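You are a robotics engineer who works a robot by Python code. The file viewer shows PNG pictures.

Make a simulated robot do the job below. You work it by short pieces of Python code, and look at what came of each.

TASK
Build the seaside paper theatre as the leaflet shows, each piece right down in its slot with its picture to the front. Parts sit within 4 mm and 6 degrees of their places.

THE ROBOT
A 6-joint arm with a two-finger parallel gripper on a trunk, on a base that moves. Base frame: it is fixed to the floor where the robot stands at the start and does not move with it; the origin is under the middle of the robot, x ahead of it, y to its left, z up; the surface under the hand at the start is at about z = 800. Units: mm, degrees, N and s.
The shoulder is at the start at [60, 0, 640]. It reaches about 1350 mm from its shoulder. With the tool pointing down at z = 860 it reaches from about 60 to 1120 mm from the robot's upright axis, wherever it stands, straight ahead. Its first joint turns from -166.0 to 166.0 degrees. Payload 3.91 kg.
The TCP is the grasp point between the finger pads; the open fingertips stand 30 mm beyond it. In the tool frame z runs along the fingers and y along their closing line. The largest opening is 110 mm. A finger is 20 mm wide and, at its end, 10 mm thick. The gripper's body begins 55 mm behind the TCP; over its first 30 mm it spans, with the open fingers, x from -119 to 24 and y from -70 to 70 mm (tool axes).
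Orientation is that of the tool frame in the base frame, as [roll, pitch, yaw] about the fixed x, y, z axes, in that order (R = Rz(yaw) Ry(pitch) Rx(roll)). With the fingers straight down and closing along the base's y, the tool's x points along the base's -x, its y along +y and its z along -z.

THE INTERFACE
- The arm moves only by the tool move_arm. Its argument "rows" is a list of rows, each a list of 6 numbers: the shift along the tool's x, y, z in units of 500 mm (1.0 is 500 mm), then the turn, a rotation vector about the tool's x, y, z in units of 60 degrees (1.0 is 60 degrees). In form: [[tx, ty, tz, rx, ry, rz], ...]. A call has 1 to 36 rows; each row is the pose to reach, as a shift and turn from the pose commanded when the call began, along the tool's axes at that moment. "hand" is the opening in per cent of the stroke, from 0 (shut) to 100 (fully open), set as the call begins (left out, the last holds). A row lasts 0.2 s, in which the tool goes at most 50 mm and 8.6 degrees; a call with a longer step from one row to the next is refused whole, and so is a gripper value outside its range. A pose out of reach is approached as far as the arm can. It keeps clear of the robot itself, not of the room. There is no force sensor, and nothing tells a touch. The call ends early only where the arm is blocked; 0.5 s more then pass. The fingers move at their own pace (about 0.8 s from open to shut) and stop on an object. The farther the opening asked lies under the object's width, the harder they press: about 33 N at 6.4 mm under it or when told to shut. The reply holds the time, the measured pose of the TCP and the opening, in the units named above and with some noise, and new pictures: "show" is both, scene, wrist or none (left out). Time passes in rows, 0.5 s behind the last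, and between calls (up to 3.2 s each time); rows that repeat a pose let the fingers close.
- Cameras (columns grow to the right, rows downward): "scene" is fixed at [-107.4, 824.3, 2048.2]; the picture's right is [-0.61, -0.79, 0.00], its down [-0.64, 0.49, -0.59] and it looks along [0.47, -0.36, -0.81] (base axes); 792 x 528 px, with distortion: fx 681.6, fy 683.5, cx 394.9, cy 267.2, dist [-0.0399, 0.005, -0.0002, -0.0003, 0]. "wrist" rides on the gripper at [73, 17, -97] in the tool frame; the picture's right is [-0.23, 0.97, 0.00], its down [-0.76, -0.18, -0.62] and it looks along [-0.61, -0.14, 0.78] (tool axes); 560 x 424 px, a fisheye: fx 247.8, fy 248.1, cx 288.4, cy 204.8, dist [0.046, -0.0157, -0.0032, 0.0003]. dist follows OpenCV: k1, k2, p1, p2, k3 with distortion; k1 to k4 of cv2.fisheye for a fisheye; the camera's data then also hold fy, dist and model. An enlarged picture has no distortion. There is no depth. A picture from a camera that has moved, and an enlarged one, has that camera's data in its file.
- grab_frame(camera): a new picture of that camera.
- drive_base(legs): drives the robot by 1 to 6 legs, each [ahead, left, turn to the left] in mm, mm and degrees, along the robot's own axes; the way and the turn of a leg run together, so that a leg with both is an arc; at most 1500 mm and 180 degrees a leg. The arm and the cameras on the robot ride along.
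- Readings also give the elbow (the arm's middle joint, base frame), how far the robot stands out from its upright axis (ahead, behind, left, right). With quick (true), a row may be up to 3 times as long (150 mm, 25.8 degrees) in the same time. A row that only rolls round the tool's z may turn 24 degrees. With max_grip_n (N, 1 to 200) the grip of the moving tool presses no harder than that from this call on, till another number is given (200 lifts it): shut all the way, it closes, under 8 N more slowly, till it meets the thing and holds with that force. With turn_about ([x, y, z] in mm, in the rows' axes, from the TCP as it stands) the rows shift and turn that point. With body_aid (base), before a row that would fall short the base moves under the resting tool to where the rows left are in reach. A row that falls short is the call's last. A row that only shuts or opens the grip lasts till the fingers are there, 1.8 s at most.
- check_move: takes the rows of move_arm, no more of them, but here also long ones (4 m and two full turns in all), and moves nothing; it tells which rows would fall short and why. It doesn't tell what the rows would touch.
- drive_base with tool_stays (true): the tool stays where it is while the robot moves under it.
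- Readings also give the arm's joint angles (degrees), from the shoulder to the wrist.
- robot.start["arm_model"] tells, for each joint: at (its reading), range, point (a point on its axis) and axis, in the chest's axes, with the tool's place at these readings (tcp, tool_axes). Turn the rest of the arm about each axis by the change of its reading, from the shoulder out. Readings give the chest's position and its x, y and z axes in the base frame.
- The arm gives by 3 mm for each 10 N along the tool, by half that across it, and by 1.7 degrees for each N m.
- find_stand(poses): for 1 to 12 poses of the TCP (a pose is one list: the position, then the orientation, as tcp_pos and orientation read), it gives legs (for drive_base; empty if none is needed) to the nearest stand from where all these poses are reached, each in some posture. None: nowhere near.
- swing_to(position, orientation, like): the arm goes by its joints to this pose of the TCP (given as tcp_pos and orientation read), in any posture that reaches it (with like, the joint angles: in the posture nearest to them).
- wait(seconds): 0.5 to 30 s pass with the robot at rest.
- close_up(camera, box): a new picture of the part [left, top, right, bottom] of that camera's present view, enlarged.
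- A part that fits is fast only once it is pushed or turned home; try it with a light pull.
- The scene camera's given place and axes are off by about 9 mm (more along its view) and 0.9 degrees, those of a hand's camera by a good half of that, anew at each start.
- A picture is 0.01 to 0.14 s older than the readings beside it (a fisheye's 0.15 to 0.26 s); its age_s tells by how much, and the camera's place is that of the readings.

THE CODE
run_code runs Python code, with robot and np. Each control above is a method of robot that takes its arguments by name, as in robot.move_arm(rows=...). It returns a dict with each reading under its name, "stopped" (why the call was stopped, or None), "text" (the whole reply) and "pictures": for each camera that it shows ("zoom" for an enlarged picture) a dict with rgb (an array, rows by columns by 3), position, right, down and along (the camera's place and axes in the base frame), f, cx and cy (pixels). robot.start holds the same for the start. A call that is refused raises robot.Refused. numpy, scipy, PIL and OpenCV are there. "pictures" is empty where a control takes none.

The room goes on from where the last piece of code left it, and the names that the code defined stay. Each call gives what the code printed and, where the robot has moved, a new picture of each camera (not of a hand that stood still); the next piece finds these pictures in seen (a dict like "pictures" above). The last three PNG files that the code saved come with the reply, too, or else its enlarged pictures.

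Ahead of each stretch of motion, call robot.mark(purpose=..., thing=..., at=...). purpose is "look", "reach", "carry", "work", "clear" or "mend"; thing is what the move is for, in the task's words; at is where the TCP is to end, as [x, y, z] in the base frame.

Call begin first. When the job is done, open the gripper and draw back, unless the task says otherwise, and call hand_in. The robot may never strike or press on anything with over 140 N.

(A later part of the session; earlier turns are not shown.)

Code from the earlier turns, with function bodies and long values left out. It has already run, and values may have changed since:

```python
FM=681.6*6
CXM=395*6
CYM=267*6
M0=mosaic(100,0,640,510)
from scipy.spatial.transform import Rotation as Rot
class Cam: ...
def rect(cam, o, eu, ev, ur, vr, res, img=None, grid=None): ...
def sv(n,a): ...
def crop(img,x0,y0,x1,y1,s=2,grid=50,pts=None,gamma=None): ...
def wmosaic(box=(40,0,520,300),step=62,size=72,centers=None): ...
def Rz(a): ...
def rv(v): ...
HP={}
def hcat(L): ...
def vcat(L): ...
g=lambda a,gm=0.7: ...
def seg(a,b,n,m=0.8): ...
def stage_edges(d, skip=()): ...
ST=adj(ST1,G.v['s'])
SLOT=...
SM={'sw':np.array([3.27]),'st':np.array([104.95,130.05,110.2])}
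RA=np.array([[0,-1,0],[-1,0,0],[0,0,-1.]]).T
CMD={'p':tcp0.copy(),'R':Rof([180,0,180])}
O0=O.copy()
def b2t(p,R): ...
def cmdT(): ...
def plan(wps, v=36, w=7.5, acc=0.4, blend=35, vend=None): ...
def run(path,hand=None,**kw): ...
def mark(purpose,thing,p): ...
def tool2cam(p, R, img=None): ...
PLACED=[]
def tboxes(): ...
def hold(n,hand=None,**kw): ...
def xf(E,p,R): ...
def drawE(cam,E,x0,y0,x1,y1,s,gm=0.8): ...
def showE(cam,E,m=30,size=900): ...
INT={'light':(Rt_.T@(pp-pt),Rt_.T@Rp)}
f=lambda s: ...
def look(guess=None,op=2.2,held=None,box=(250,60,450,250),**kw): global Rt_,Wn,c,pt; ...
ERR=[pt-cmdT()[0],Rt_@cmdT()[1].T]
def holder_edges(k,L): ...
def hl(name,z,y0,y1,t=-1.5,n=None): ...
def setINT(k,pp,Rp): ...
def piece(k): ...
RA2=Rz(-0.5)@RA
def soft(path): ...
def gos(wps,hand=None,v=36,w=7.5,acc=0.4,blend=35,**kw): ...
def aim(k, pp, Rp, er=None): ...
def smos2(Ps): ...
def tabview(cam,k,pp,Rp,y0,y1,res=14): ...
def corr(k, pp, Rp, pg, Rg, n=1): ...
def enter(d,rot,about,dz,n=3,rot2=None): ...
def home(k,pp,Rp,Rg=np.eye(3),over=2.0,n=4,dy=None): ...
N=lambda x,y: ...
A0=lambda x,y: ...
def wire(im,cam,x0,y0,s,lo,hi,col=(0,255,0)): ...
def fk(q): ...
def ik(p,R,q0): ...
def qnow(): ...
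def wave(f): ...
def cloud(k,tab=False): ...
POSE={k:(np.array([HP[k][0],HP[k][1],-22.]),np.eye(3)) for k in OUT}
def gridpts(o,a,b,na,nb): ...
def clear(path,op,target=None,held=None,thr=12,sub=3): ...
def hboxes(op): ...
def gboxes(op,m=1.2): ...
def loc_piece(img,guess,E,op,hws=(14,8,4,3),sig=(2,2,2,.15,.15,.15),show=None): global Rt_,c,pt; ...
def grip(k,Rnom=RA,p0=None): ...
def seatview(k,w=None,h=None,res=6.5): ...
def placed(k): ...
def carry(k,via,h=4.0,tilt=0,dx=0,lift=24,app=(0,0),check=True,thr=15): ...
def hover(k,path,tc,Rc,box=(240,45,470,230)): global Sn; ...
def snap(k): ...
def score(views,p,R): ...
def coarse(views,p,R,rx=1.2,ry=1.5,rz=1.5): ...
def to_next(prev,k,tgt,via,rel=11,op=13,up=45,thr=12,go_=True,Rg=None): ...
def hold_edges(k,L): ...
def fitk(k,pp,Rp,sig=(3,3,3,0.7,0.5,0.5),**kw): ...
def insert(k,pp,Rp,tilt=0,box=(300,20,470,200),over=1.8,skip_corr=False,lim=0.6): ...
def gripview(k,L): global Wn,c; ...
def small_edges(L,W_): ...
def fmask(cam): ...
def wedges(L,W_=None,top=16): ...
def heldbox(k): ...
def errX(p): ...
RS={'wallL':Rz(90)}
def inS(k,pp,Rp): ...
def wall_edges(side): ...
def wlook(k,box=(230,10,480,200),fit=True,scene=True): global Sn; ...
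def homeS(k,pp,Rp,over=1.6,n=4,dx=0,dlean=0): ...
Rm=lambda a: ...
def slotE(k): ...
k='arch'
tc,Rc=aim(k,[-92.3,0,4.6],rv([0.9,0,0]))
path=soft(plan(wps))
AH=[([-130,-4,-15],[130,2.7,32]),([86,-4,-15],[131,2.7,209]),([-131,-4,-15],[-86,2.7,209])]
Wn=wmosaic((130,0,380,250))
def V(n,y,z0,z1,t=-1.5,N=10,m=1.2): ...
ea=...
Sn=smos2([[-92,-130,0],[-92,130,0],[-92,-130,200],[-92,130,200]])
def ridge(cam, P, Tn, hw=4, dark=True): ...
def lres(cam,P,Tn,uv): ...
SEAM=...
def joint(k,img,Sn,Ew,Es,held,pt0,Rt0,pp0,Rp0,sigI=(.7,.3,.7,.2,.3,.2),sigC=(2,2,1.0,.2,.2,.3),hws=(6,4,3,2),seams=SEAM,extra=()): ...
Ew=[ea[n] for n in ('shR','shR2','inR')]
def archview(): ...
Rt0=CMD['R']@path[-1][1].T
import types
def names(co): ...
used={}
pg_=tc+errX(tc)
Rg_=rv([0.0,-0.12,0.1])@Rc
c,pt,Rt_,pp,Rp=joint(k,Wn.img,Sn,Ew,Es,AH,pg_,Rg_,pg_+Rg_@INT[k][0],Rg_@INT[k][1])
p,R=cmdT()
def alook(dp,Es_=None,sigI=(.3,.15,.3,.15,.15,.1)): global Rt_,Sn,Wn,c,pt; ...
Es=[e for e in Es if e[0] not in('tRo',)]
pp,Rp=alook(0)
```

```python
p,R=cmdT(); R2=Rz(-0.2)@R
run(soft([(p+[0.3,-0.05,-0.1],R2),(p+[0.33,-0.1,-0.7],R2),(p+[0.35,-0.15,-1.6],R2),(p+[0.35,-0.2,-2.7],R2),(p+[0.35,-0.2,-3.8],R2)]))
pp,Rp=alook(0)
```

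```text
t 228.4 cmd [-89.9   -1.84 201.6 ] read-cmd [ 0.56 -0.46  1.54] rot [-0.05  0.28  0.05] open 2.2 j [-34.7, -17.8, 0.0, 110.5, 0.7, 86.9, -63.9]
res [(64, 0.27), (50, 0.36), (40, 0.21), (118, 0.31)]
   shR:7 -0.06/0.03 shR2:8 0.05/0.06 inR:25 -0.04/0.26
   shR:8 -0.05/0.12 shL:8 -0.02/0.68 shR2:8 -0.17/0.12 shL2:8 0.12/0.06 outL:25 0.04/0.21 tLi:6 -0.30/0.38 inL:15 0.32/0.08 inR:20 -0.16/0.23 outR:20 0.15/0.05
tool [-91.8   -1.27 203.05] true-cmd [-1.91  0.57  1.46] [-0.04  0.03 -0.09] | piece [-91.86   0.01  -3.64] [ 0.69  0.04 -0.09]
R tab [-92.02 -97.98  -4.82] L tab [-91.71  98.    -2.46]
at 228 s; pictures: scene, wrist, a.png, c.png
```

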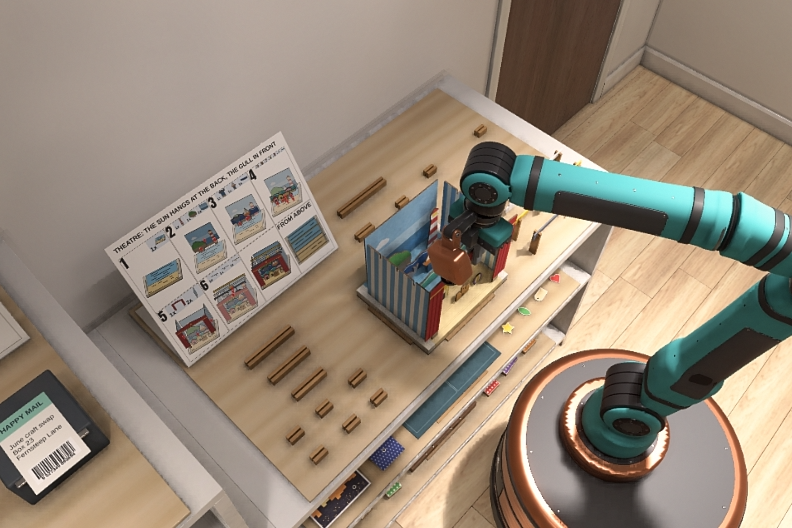

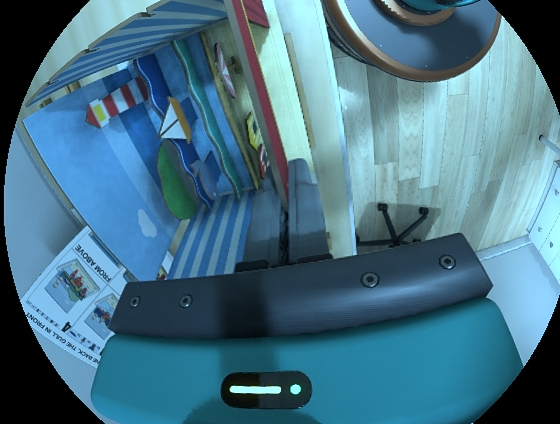

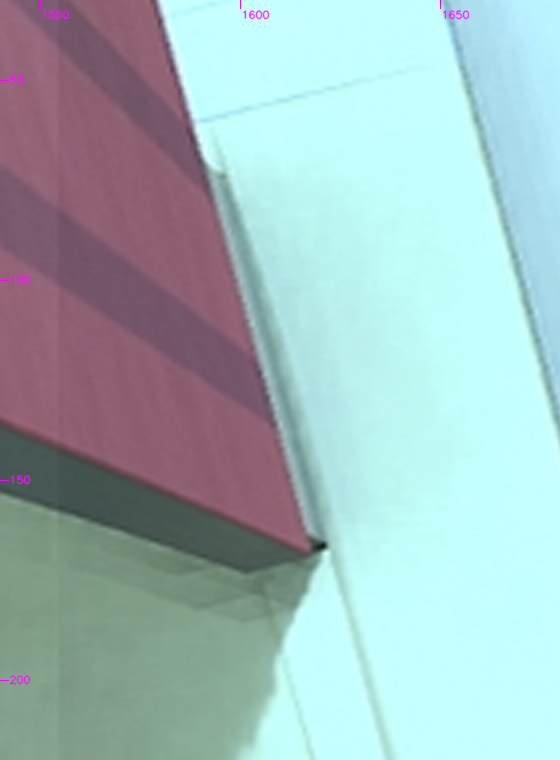

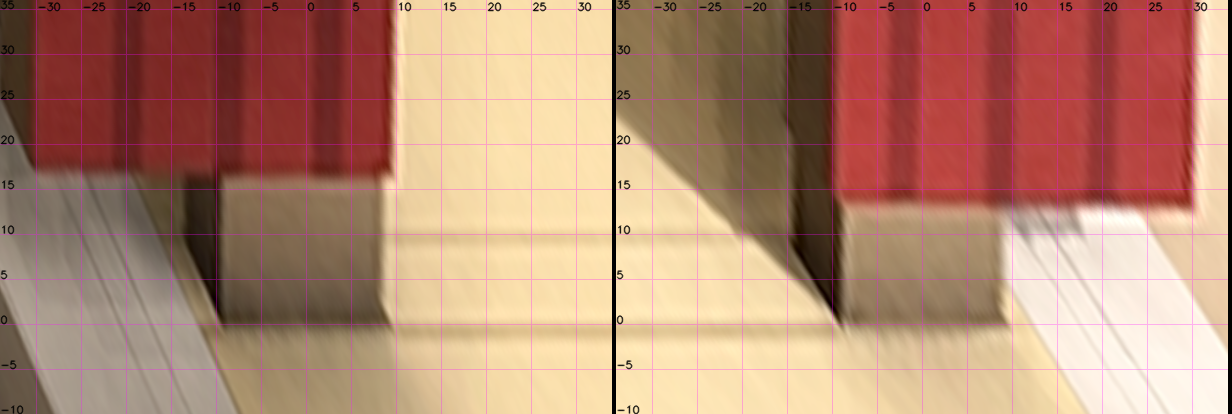

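```python
SLOT['arch']=(-92,0,200)
mark('work','red arch',cmdT()[0]+[0,2,-16]); homeS(k,pp,Rp,dx=-0.1,dlean=-0.25)
del SLOT['arch']
Ew=[ea['inR']]
pp,Rp=alook(np.array([0,0,1.5]),Es_=[e for e in Es if e[0] in('outL','inL','inR','outR')])
```

```text
slot frame [ 0.14  0.01 -3.64] [ 0.69  0.04 -0.09] near [ -0.02 -97.98  -4.82] far [ 0.29 98.   -2.46]
t 229.7 cmd [-90.9    0.65 185.64] read-cmd [-0.47  0.21  1.8 ] rot [-0.06  0.23 -0.06] open 2.2 j [-35.4, -17.8, 0.0, 112.1, 0.0, 85.3, -63.2]
res [(61, 0.37), (47, 0.46), (25, 0.24), (79, 0.17)]
   inR:25 -0.06/0.24
   outL:24 -0.05/0.09 inL:15 0.18/0.04 inR:20 -0.13/0.11 outR:20 0.20/0.04
tool [-93.16   0.86 188.33] true-cmd [-2.26  0.22  2.7 ] [ 0.16 -0.15 -0.04] | piece [-91.7    0.15 -18.4 ] [ 0.26 -0.22 -0.1 ]
R tab [-91.87 -97.85 -18.85] L tab [-91.54  98.15 -17.95]
at 230 s; pictures: scene, wrist, a.png, c.png
```

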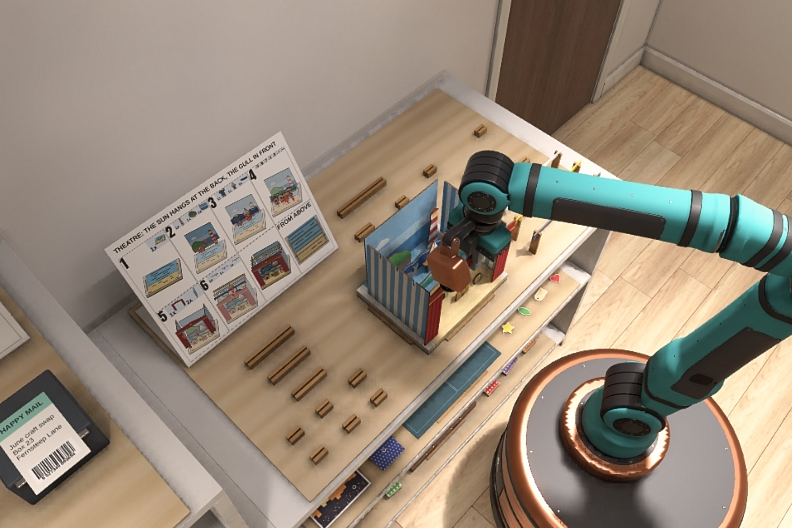

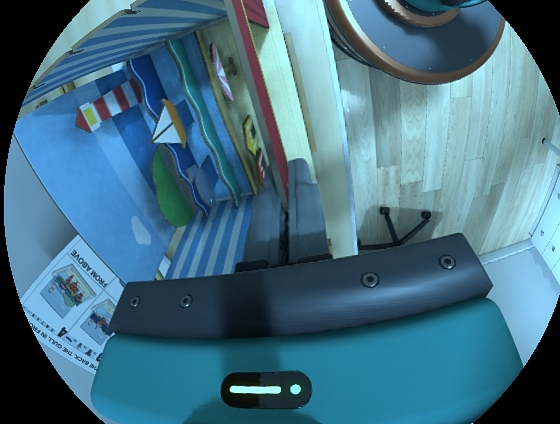

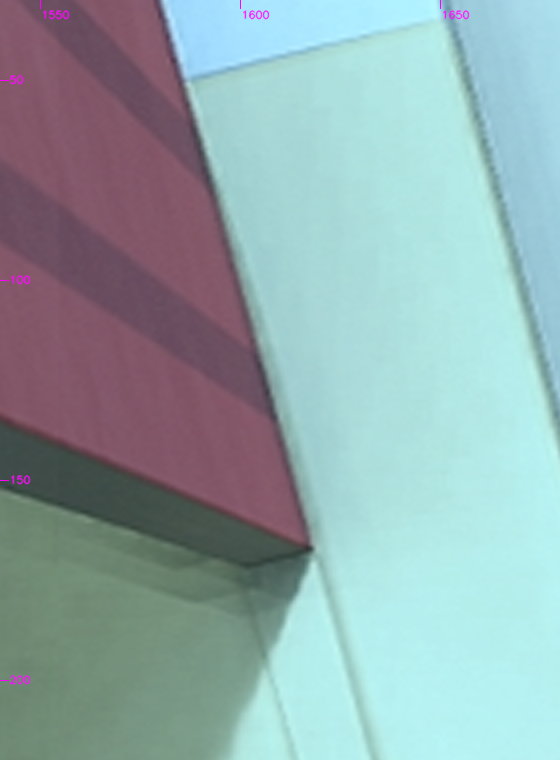

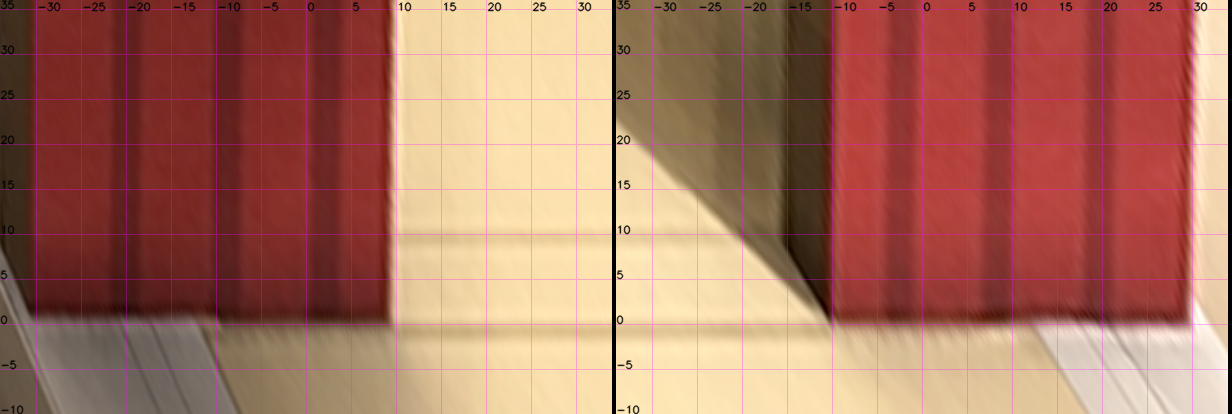

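```python
print(type(M0)); im0=M0.img if hasattr(M0,'img') else M0
S0=Cam(ST.pos,ST.R,FM,CXM,CYM,im0)
ims=[g(rect(S0,[x_-1.5,-345,0],[0,-1,0],[0,0,1],(-140,140),(-25,65),5,grid=10),0.9) for x_ in (-45,10,-100)]
sv('a',vcat(ims))
q_=S0.proj(np.array([[-110,-210,-22],[20,-480,60],[20,-210,60],[-110,-480,0]])); lo=q_.min(0)-20; hi=q_.max(0)+20
sv('b',crop(im0,lo[0],lo[1],hi[0],hi[1],1.7))
```

```text
<class 'numpy.ndarray'>
at 230 s; pictures: a.png, b.png
```

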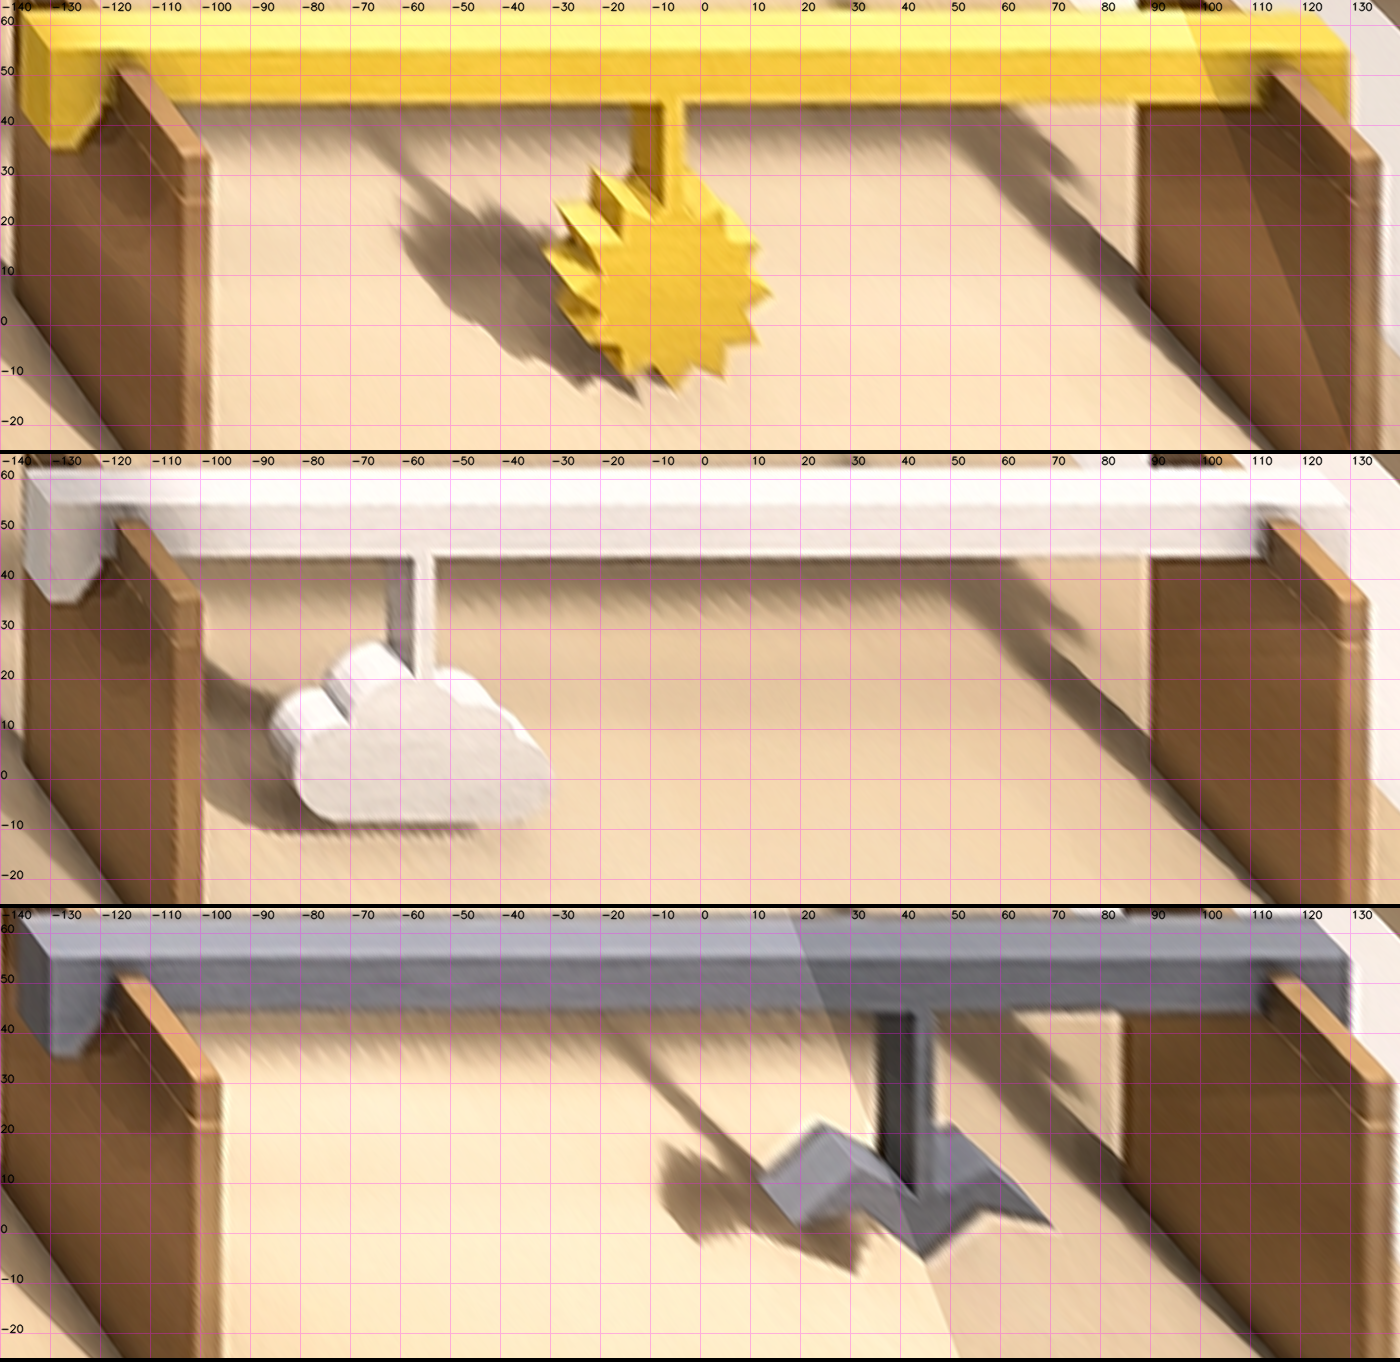

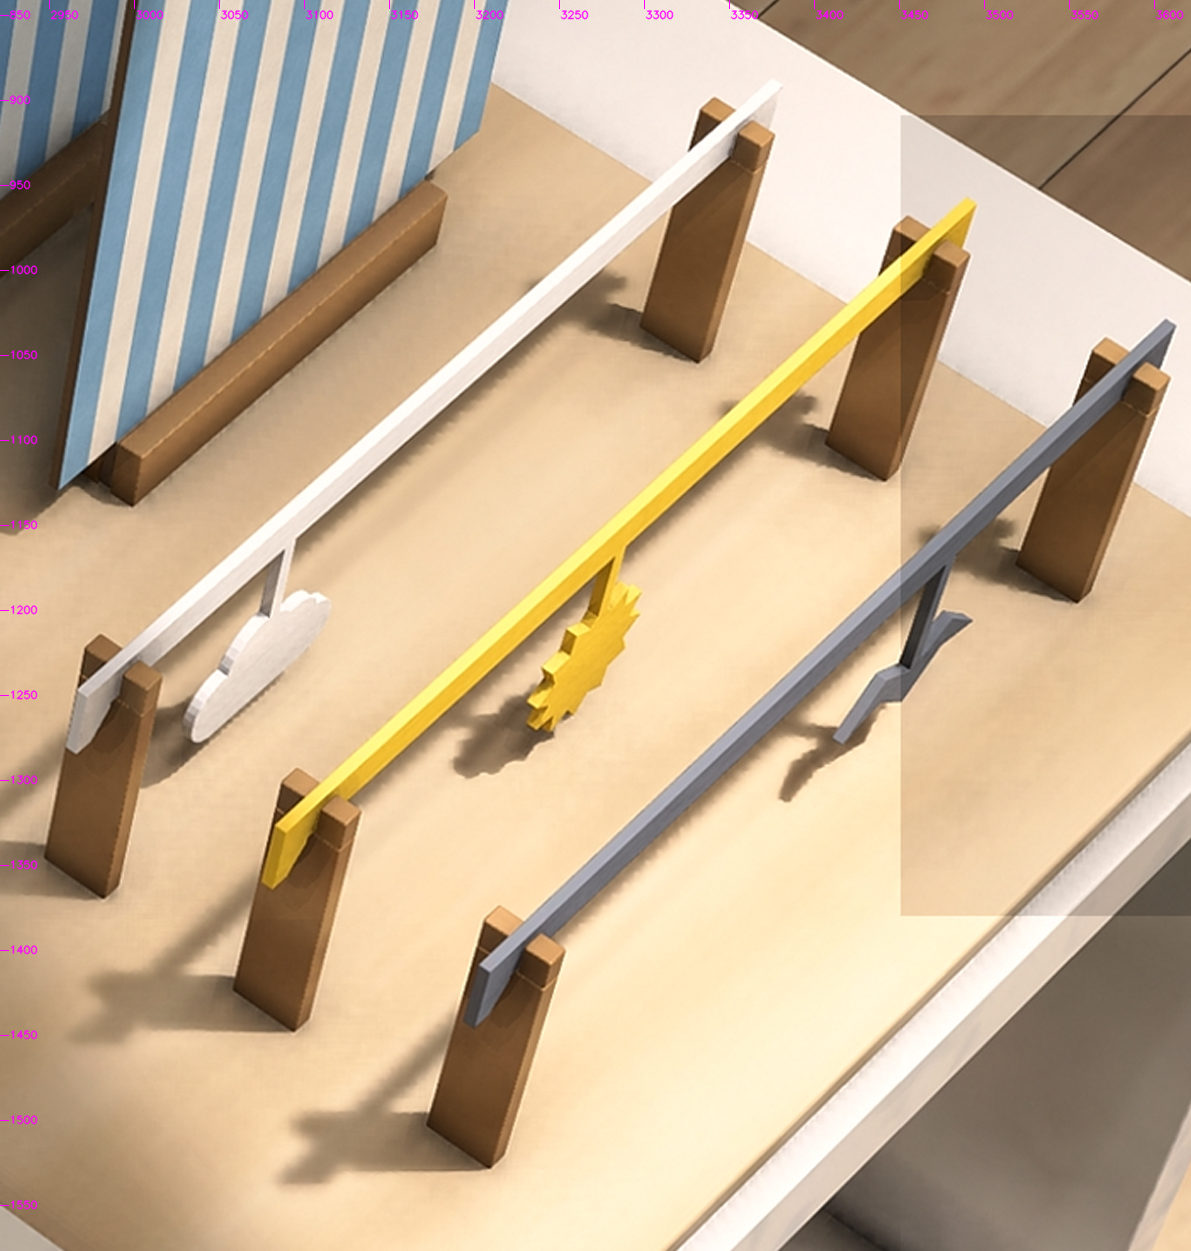

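```python
POSE['arch']=(np.array([-92,0,-18.]),np.eye(3))
for k_ in ('sun','cloud','gull'): POSE[k_]=(np.array([HP[k_][0],-344.8,-22.]),np.eye(3))
p,R=cmdT()
tgt=np.array([-45,-344.8,60.]); tc=tgt-np.array([-0.3,1.2,0.3])
path=soft(plan([(p+[0,0,62],R,22,14),(np.array([-70,-215,245.]),RA2,36,60),(tc+[0,0,60],RA2,36,35),(tc,RA2,16)]))
clear(path,17.6,target='sun',thr=25)
mark('clear','red arch',p+[0,0,62]); hold(1,16); PLACED.append('arch')
mark('reach','sun rod',tc); run(path+[path[-1]])
Wn=wmosaic((170,0,400,270)); c=tool2cam(tgt,RA2,Wn.img)
er_=dict(ft=hl('ft',77,-85,-14,n=25),fb=hl('fb',67,-85,-14,n=25),bt=hl('bt',77,-85,-14,t=1.5,n=25))
sv('a',showE(c,xf(list(er_.values()),*POSE['sun']),m=200,size=1000))
Sn=smos2([[-92,-130,0],[-92,130,0],[-92,-130,200],[-92,130,200],[92,-130,200],[92,130,200]]); sv('b',g(rect(Sn,[-93.5,0,0],[0,-1,0],[0,0,1],(-140,140),(-15,215),4.5,grid=10),0.9))
```

```text
rows 22 clear {('tip1', 'arch'): (8.3, 0), ('fin1', 'arch'): (8.5, 0), ('tip-1', 'arch'): (6.1, 0), ('fin-1', 'arch'): (6.0, 0)} | j range [ -35.  -20.  106.   -0.   71. -111.] [ 12. -13. 121.   0.  92. -64.]
t 230.3 cmd [-90.9    0.65 185.64] read-cmd [0.15 1.54 1.1 ] rot [-0.16  0.23 -0.06] open 17.4 j [-35.5, -17.8, 0.0, 112.3, 0.0, 85.2, -63.2]
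t 235.1 cmd [ -44.7 -346.    59.7] read-cmd [-0.37  0.3   1.13] rot [-0.1   0.    0.22] open 17.4 j [12.4, -12.9, 0.0, 121.6, 0.0, 71.1, -111.0]
at 235 s; pictures: scene, wrist, a.png, b.png
```

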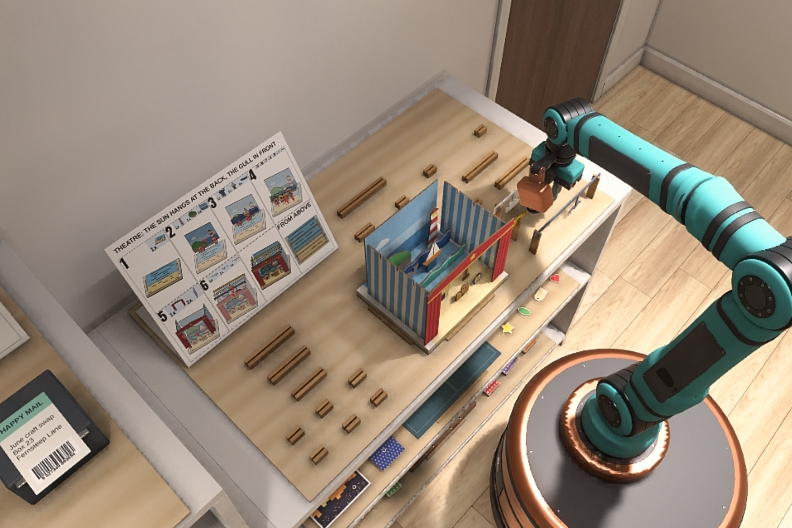

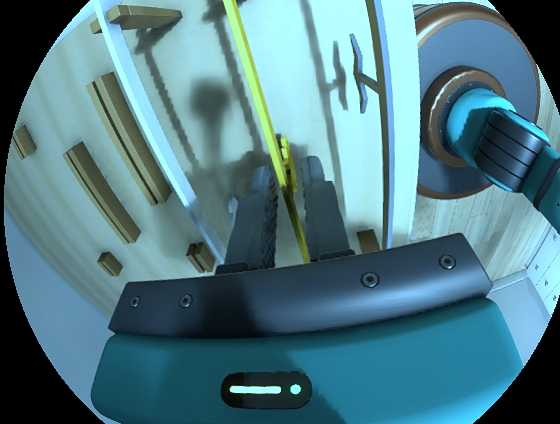

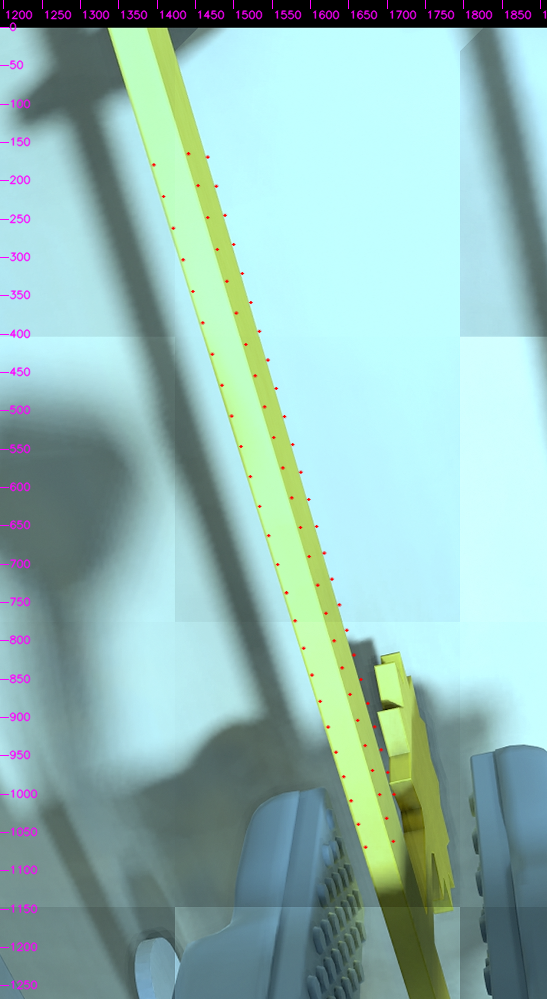

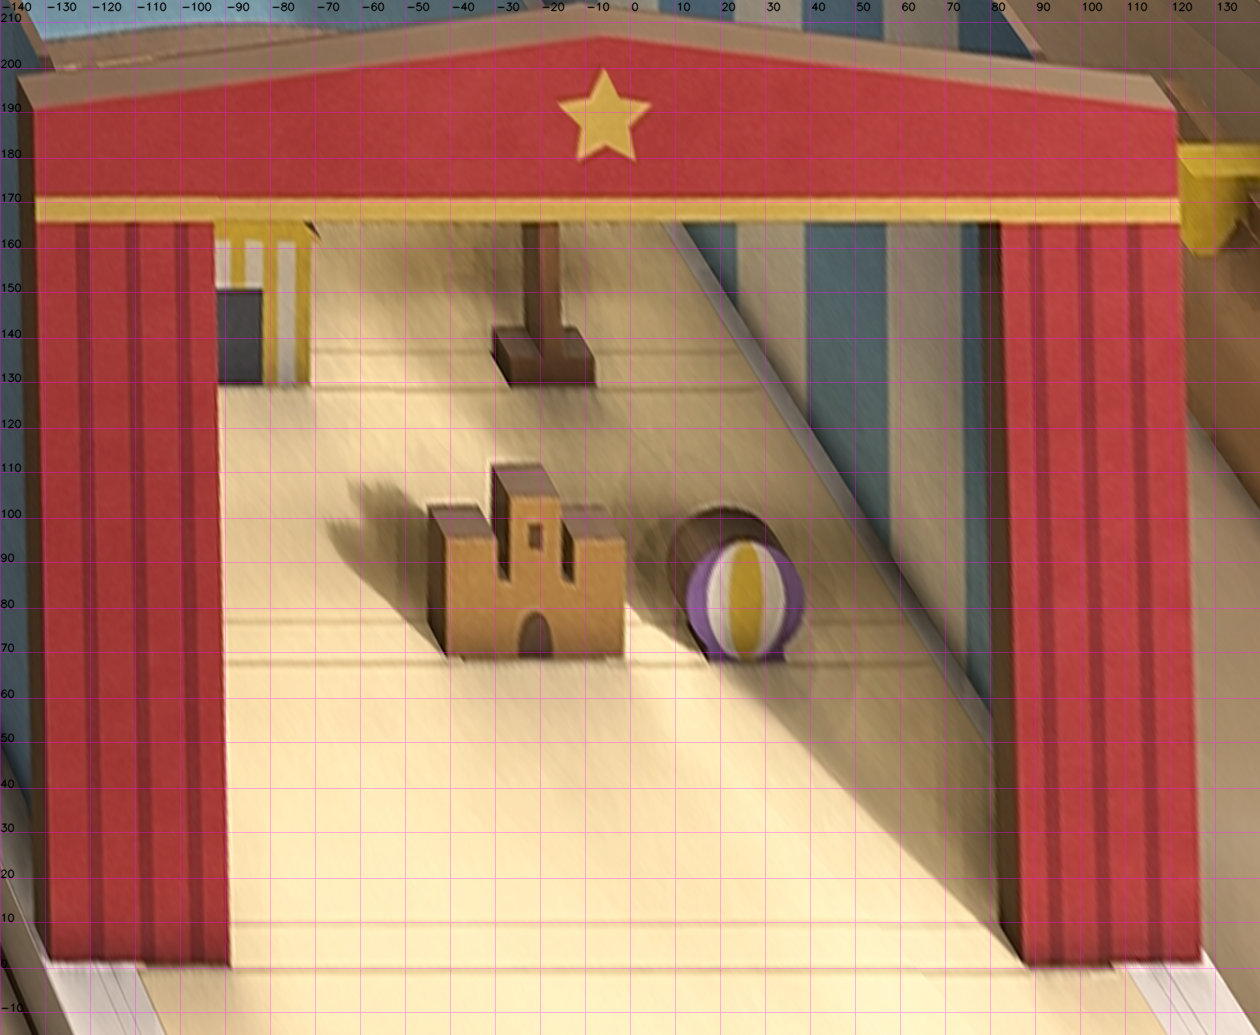

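```python
POSE['arch']=(np.array([-92,0,-18.]),rv([0,0.95,0]))
k='sun'; RS[k]=np.eye(3); RODX=dict(sun=44.3,cloud=0.3,gull=-43.7)
pt,Rt_=tgt+[0,0,0.5],RA2.copy()
r=grip(k)
Wn=wmosaic((200,0,330,270)); ct=tool2cam(np.zeros(3),np.eye(3),Wn.img)
sv('a',g(rect(ct,[0,1.7,0],[1,-0.0079,0],[0,0,-1],(-25,100),(-80,15),8,grid=10),0.9))
INT[k]=(np.array([0,0.3,82.5]),INT['wallL'][1].copy()); print(Rot.from_matrix(INT[k][1]@RA).as_rotvec(degrees=True))
def rodpath(k,ycross):
    p,R=cmdT(); tc,Rc=aim(k,[RODX[k],0,91+12+4.5],np.eye(3)); print(tc)
    wps=[(p+[0,0,22],R,14,6),(np.array([0.6*p[0]+0.4*tc[0],-305,258.]),R,36,45),(np.array([tc[0],ycross,266.]),Rc,36,35),(tc+[0,0,22],Rc,30,12),(tc,Rc,12)]
    path=soft(plan(wps)); clear(path,2.2,held=k,thr=25); return path,tc,Rc
path,tc,Rc=rodpath(k,-45)
```

```text
t 235.7 cmd [ -44.7 -346.    59.7] read-cmd [-0.19  0.17  1.13] rot [-0.1   0.    0.22] open 2.5 j [12.4, -12.9, 0.0, 121.6, 0.0, 71.1, -111.1]
in tool [ 0.   0.2 82.5]
[-0.3  -0.15 -0.32]
[ 46.5   -0.02 189.2 ]
rows 22 clear {('HELD', 'wallR'): (3.6, 19), ('HELD', 'wallL'): (4.8, 21)} | j range [ -29.  -13.   95.   -0.   72. -111.] [ 12.  -5. 121.  -0.  92. -70.]
at 236 s; pictures: scene, wrist, a.png
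```

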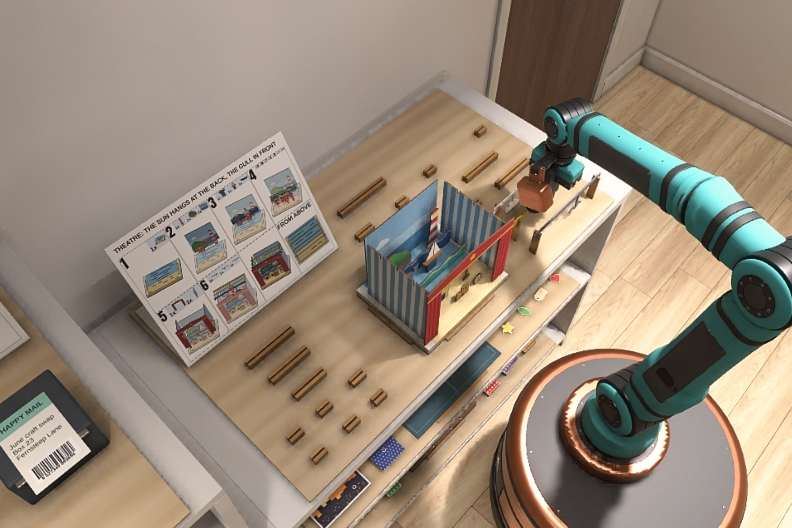

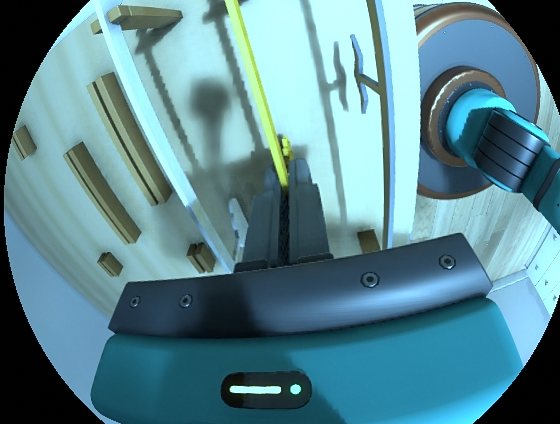

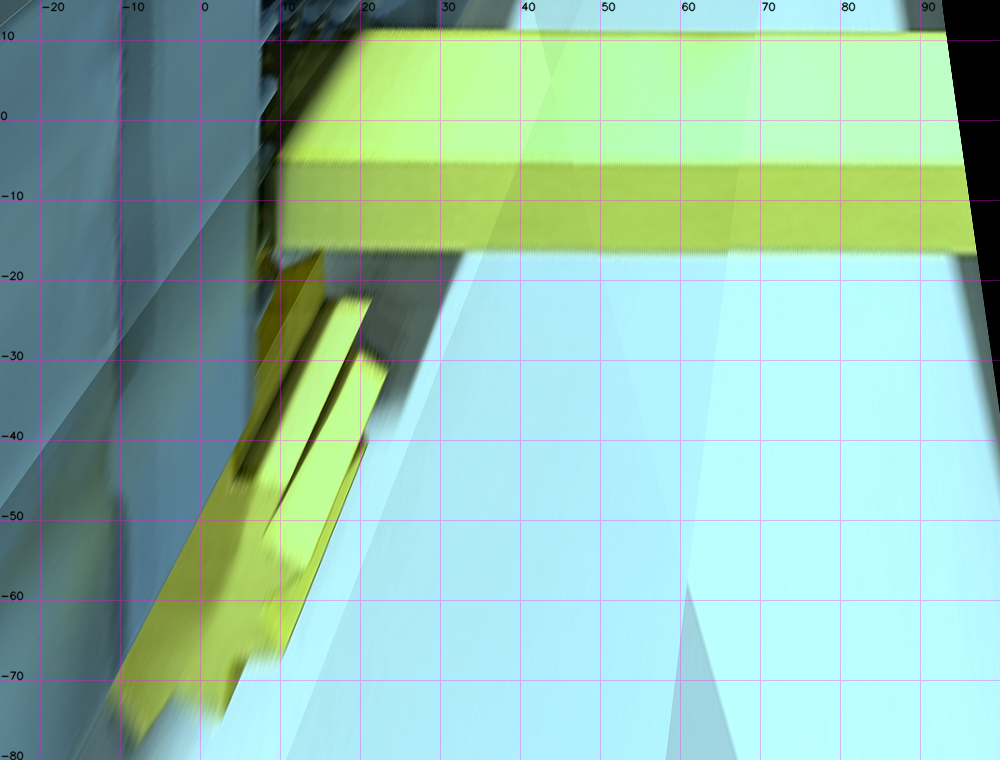

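```python
def notch_edges():
    E=[]
    for kk in ('wallL','wallR'):
        pw,Rw=POSE[kk]; t=1.5 if kk=='wallL' else -1.5; L=[]
        for y0,y1 in ((-80,-47.3),(-40.7,-3.3),(3.3,40.7),(47.3,80)):
            for tt in (1.5,-1.5): L.append(hl(kk+'top',188,y0,y1,t=tt,n=8))
        for y0 in (-44,0,44):
            L.append(V(kk+'n',y0+(1.8 if kk=='wallL' else -1.8),176,186,t=t,N=5))
            L.append(V(kk+'n2',y0-(1.8 if kk=='wallL' else -1.8),176,186,t=t,N=5))
        E+=xf(L,pw,Rw)
    return E
def rod_edges(segs=((-112,-60),(60,108))):
    E=[]
    for y0,y1 in segs: E+=[hl('ft',77,y0,y1,n=12),hl('fb',67,y0,y1,n=12),hl('bt',77,y0,y1,t=1.5,n=12)]
    return E+[V('eL',130,58,77,N=8),V('eLb',130,58,77,t=1.5,N=8),V('eR',-130,58,77,N=8)]
def rodsnap(k):
    x=RODX[k]; return smos2([[x,-135,120],[x,135,120],[x,-135,195],[x,135,195]])
def rodends(Sn,k,E=()):
    x=RODX[k]; out=[]
    for y in (114,-115):
        q=Sn.proj(np.array([x,y,168.])); out.append(g(drawE(Sn,list(E),q[0]-55,q[1]-55,q[0]+55,q[1]+55,6) if len(E) else crop(Sn.img,q[0]-55,q[1]-55,q[0]+55,q[1]+55,6),0.9))
    return hcat(out)
mark('carry','sun rod',tc-[0,0,16.5]); r=run(path+[path[-1]])
Wn=wmosaic((130,0,470,270)); Sn=rodsnap(k)
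pt=tc+errX(tc); Rt_=rv([-0.1,-0.12,-0.1])@Rc; pp,Rp=piece(k); c=tool2cam(pt,Rt_,Wn.img)
sv('a',rodends(Sn,k,xf(rod_edges(),pp,Rp)+notch_edges())); sv('b',crop(Wn.img,780,0,2820,1620,0.65))
```

```text
t 240.9 cmd [ 46.5   -0.02 189.2 ] read-cmd [ 1.88  1.79 -0.17] rot [-0.15  0.28 -0.06] open 2.3 j [-29.0, -5.5, 0.0, 101.1, -0.1, 84.2, -69.7]
piece [ 44.3    0.01 107.5 ] [-0.  0. -0.]
at 241 s; pictures: scene, wrist, a.png, b.png
```

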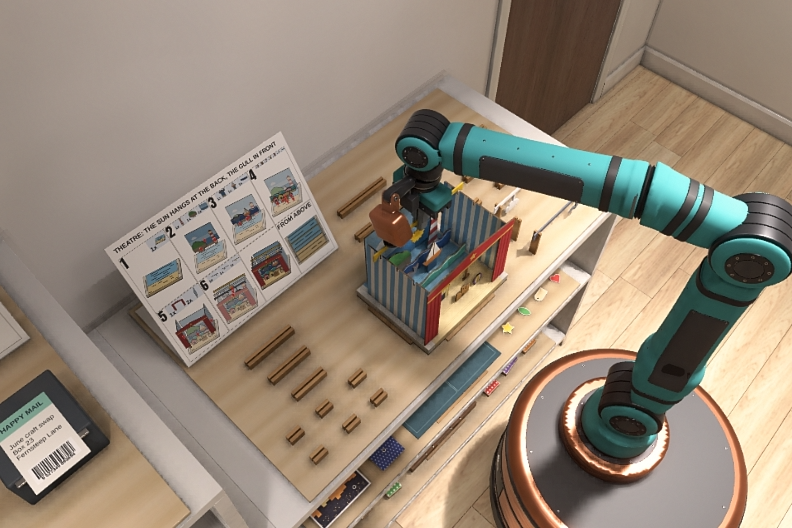

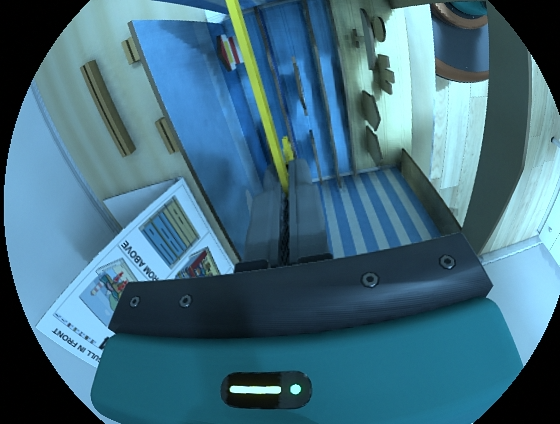

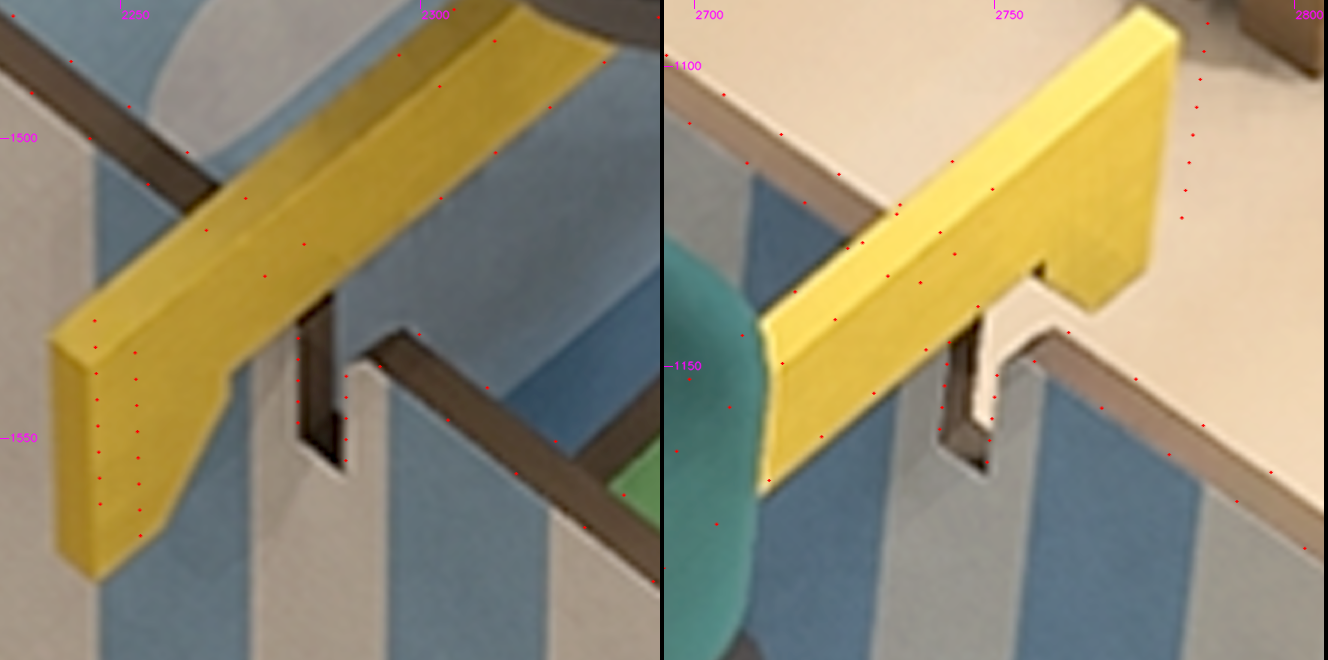

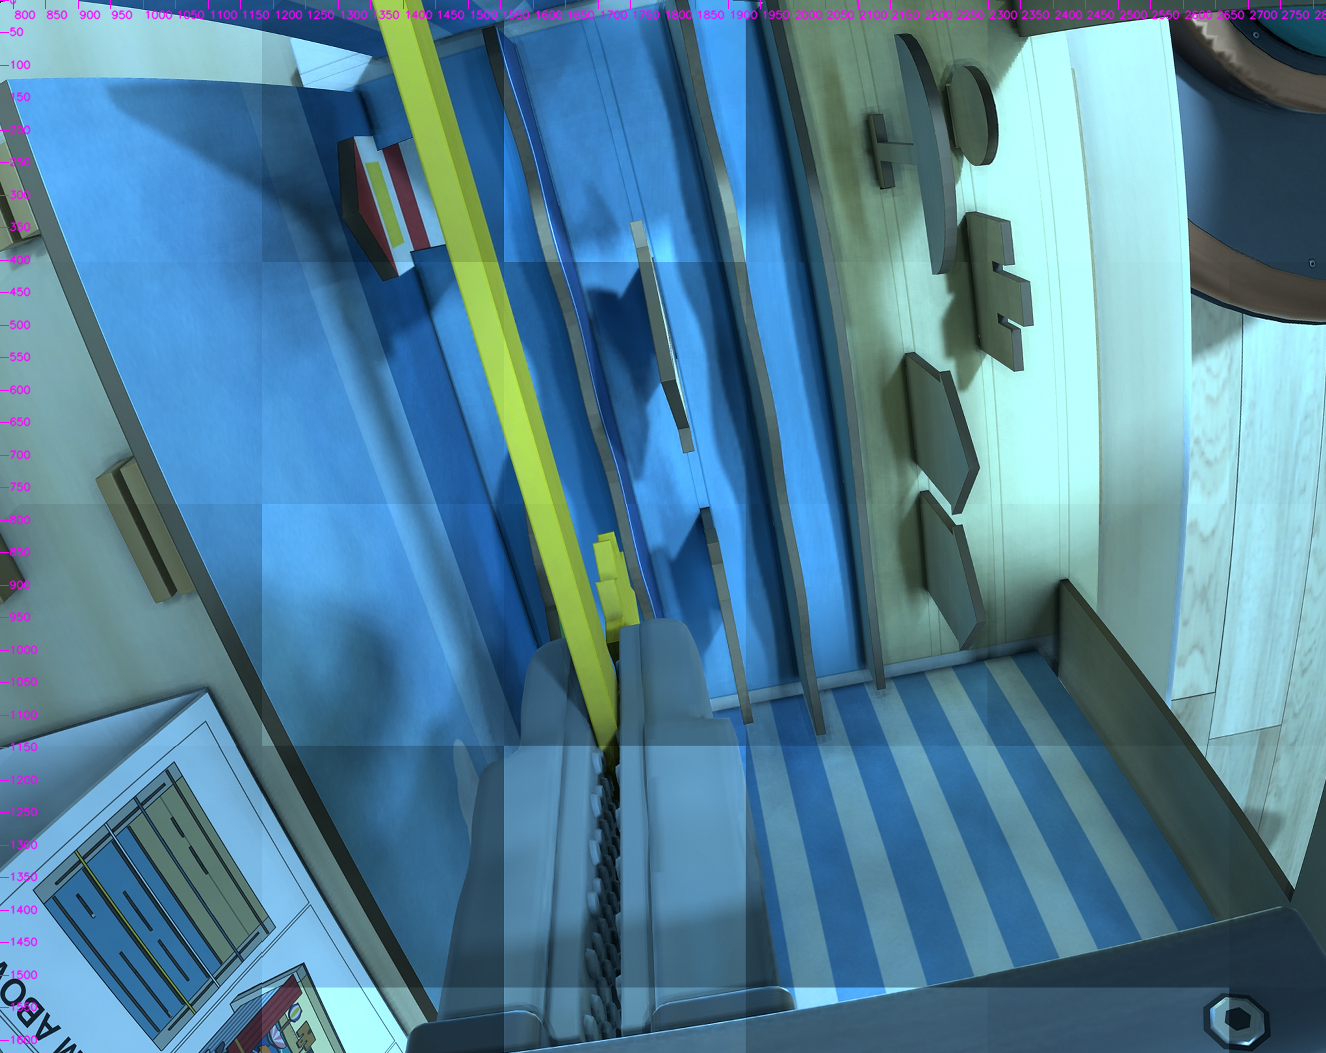

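```python
RH=[([-131,-4,2],[131,3,19]),([-30,-4,14],[22,3,76])]
SEAM2=[seg([-92+s*1.7,-80,0],[-92+s*1.7,70,0],15,1) for s in (1,-1)]+[seg([26+s*1.7,-100,0],[26+s*1.7,-60,0],6,1) for s in (1,-1)]+[seg([-44+s*1.7,-35,0],[-44+s*1.7,-8,0],5,1) for s in (1,-1)]
Ew=[er_[n] for n in ('fb','bt')]; Es=rod_edges(((-129,-104),(95,128)))
Es=[e for e in Es if e[0]!='fb']+[hl('fb',67,-112,-104,n=6),hl('fb',67,95,112,n=8),hl('hb',57.5,125,130,n=4),hl('hb',57.5,-130,-125,n=4)]
pg_=tc+errX(tc)+[0.3,2.2,0]; Rg_=rv([-0.1,-0.0,-0.1])@Rc
c,pt,Rt_,pp,Rp=joint(k,Wn.img,Sn,Ew,Es,RH,pg_,Rg_,pg_+Rg_@INT[k][0],Rg_@INT[k][1],sigI=(1.5,.2,.5,.3,.3,.3),seams=SEAM2)
def rodrep(pp,Rp): print('R end',pp+Rp@[0,-115,67],'L end',pp+Rp@[0,114,67],'mid',pp+Rp@[0,0,67])
rodrep(pp,Rp)
sv('a',rodends(Sn,k,xf(Es,pp,Rp)+notch_edges())); sv('b',drawE(c,xf(Ew,pp,Rp)+[('s',P,Tn,None) for P,Tn in SEAM2]+stage_edges(SM,skip=list(SLOT)),1200,0,2600,1200,1))
```

```text
res [(60, 0.21), (52, 0.19), (50, 0.36), (92, 0.42)]
   fb:25 0.17/0.37 bt:25 -0.19/0.10
   ft:12 0.10/0.06 bt:12 -0.31/0.23 ft:11 -0.34/0.54 bt:11 -0.22/0.05 eL:8 0.02/0.11 eLb:8 -0.18/0.11 eR:8 0.27/0.15 fb:6 0.59/0.13 fb:8 0.82/0.07 hb:4 -0.13/0.03 hb:4 0.16/0.01
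tool [ 44.49   1.88 190.63] true-cmd [-2.01  1.91  1.43] [ 0.06 -0.08 -0.2 ] | piece [ 43.6    3.3  108.31] [-0.05  0.5  -0.11]
R end [  43.96 -111.64  175.41] L end [ 44.41 117.36 175.21] mid [ 44.18   3.36 175.31]
at 241 s; pictures: a.png, b.png
```

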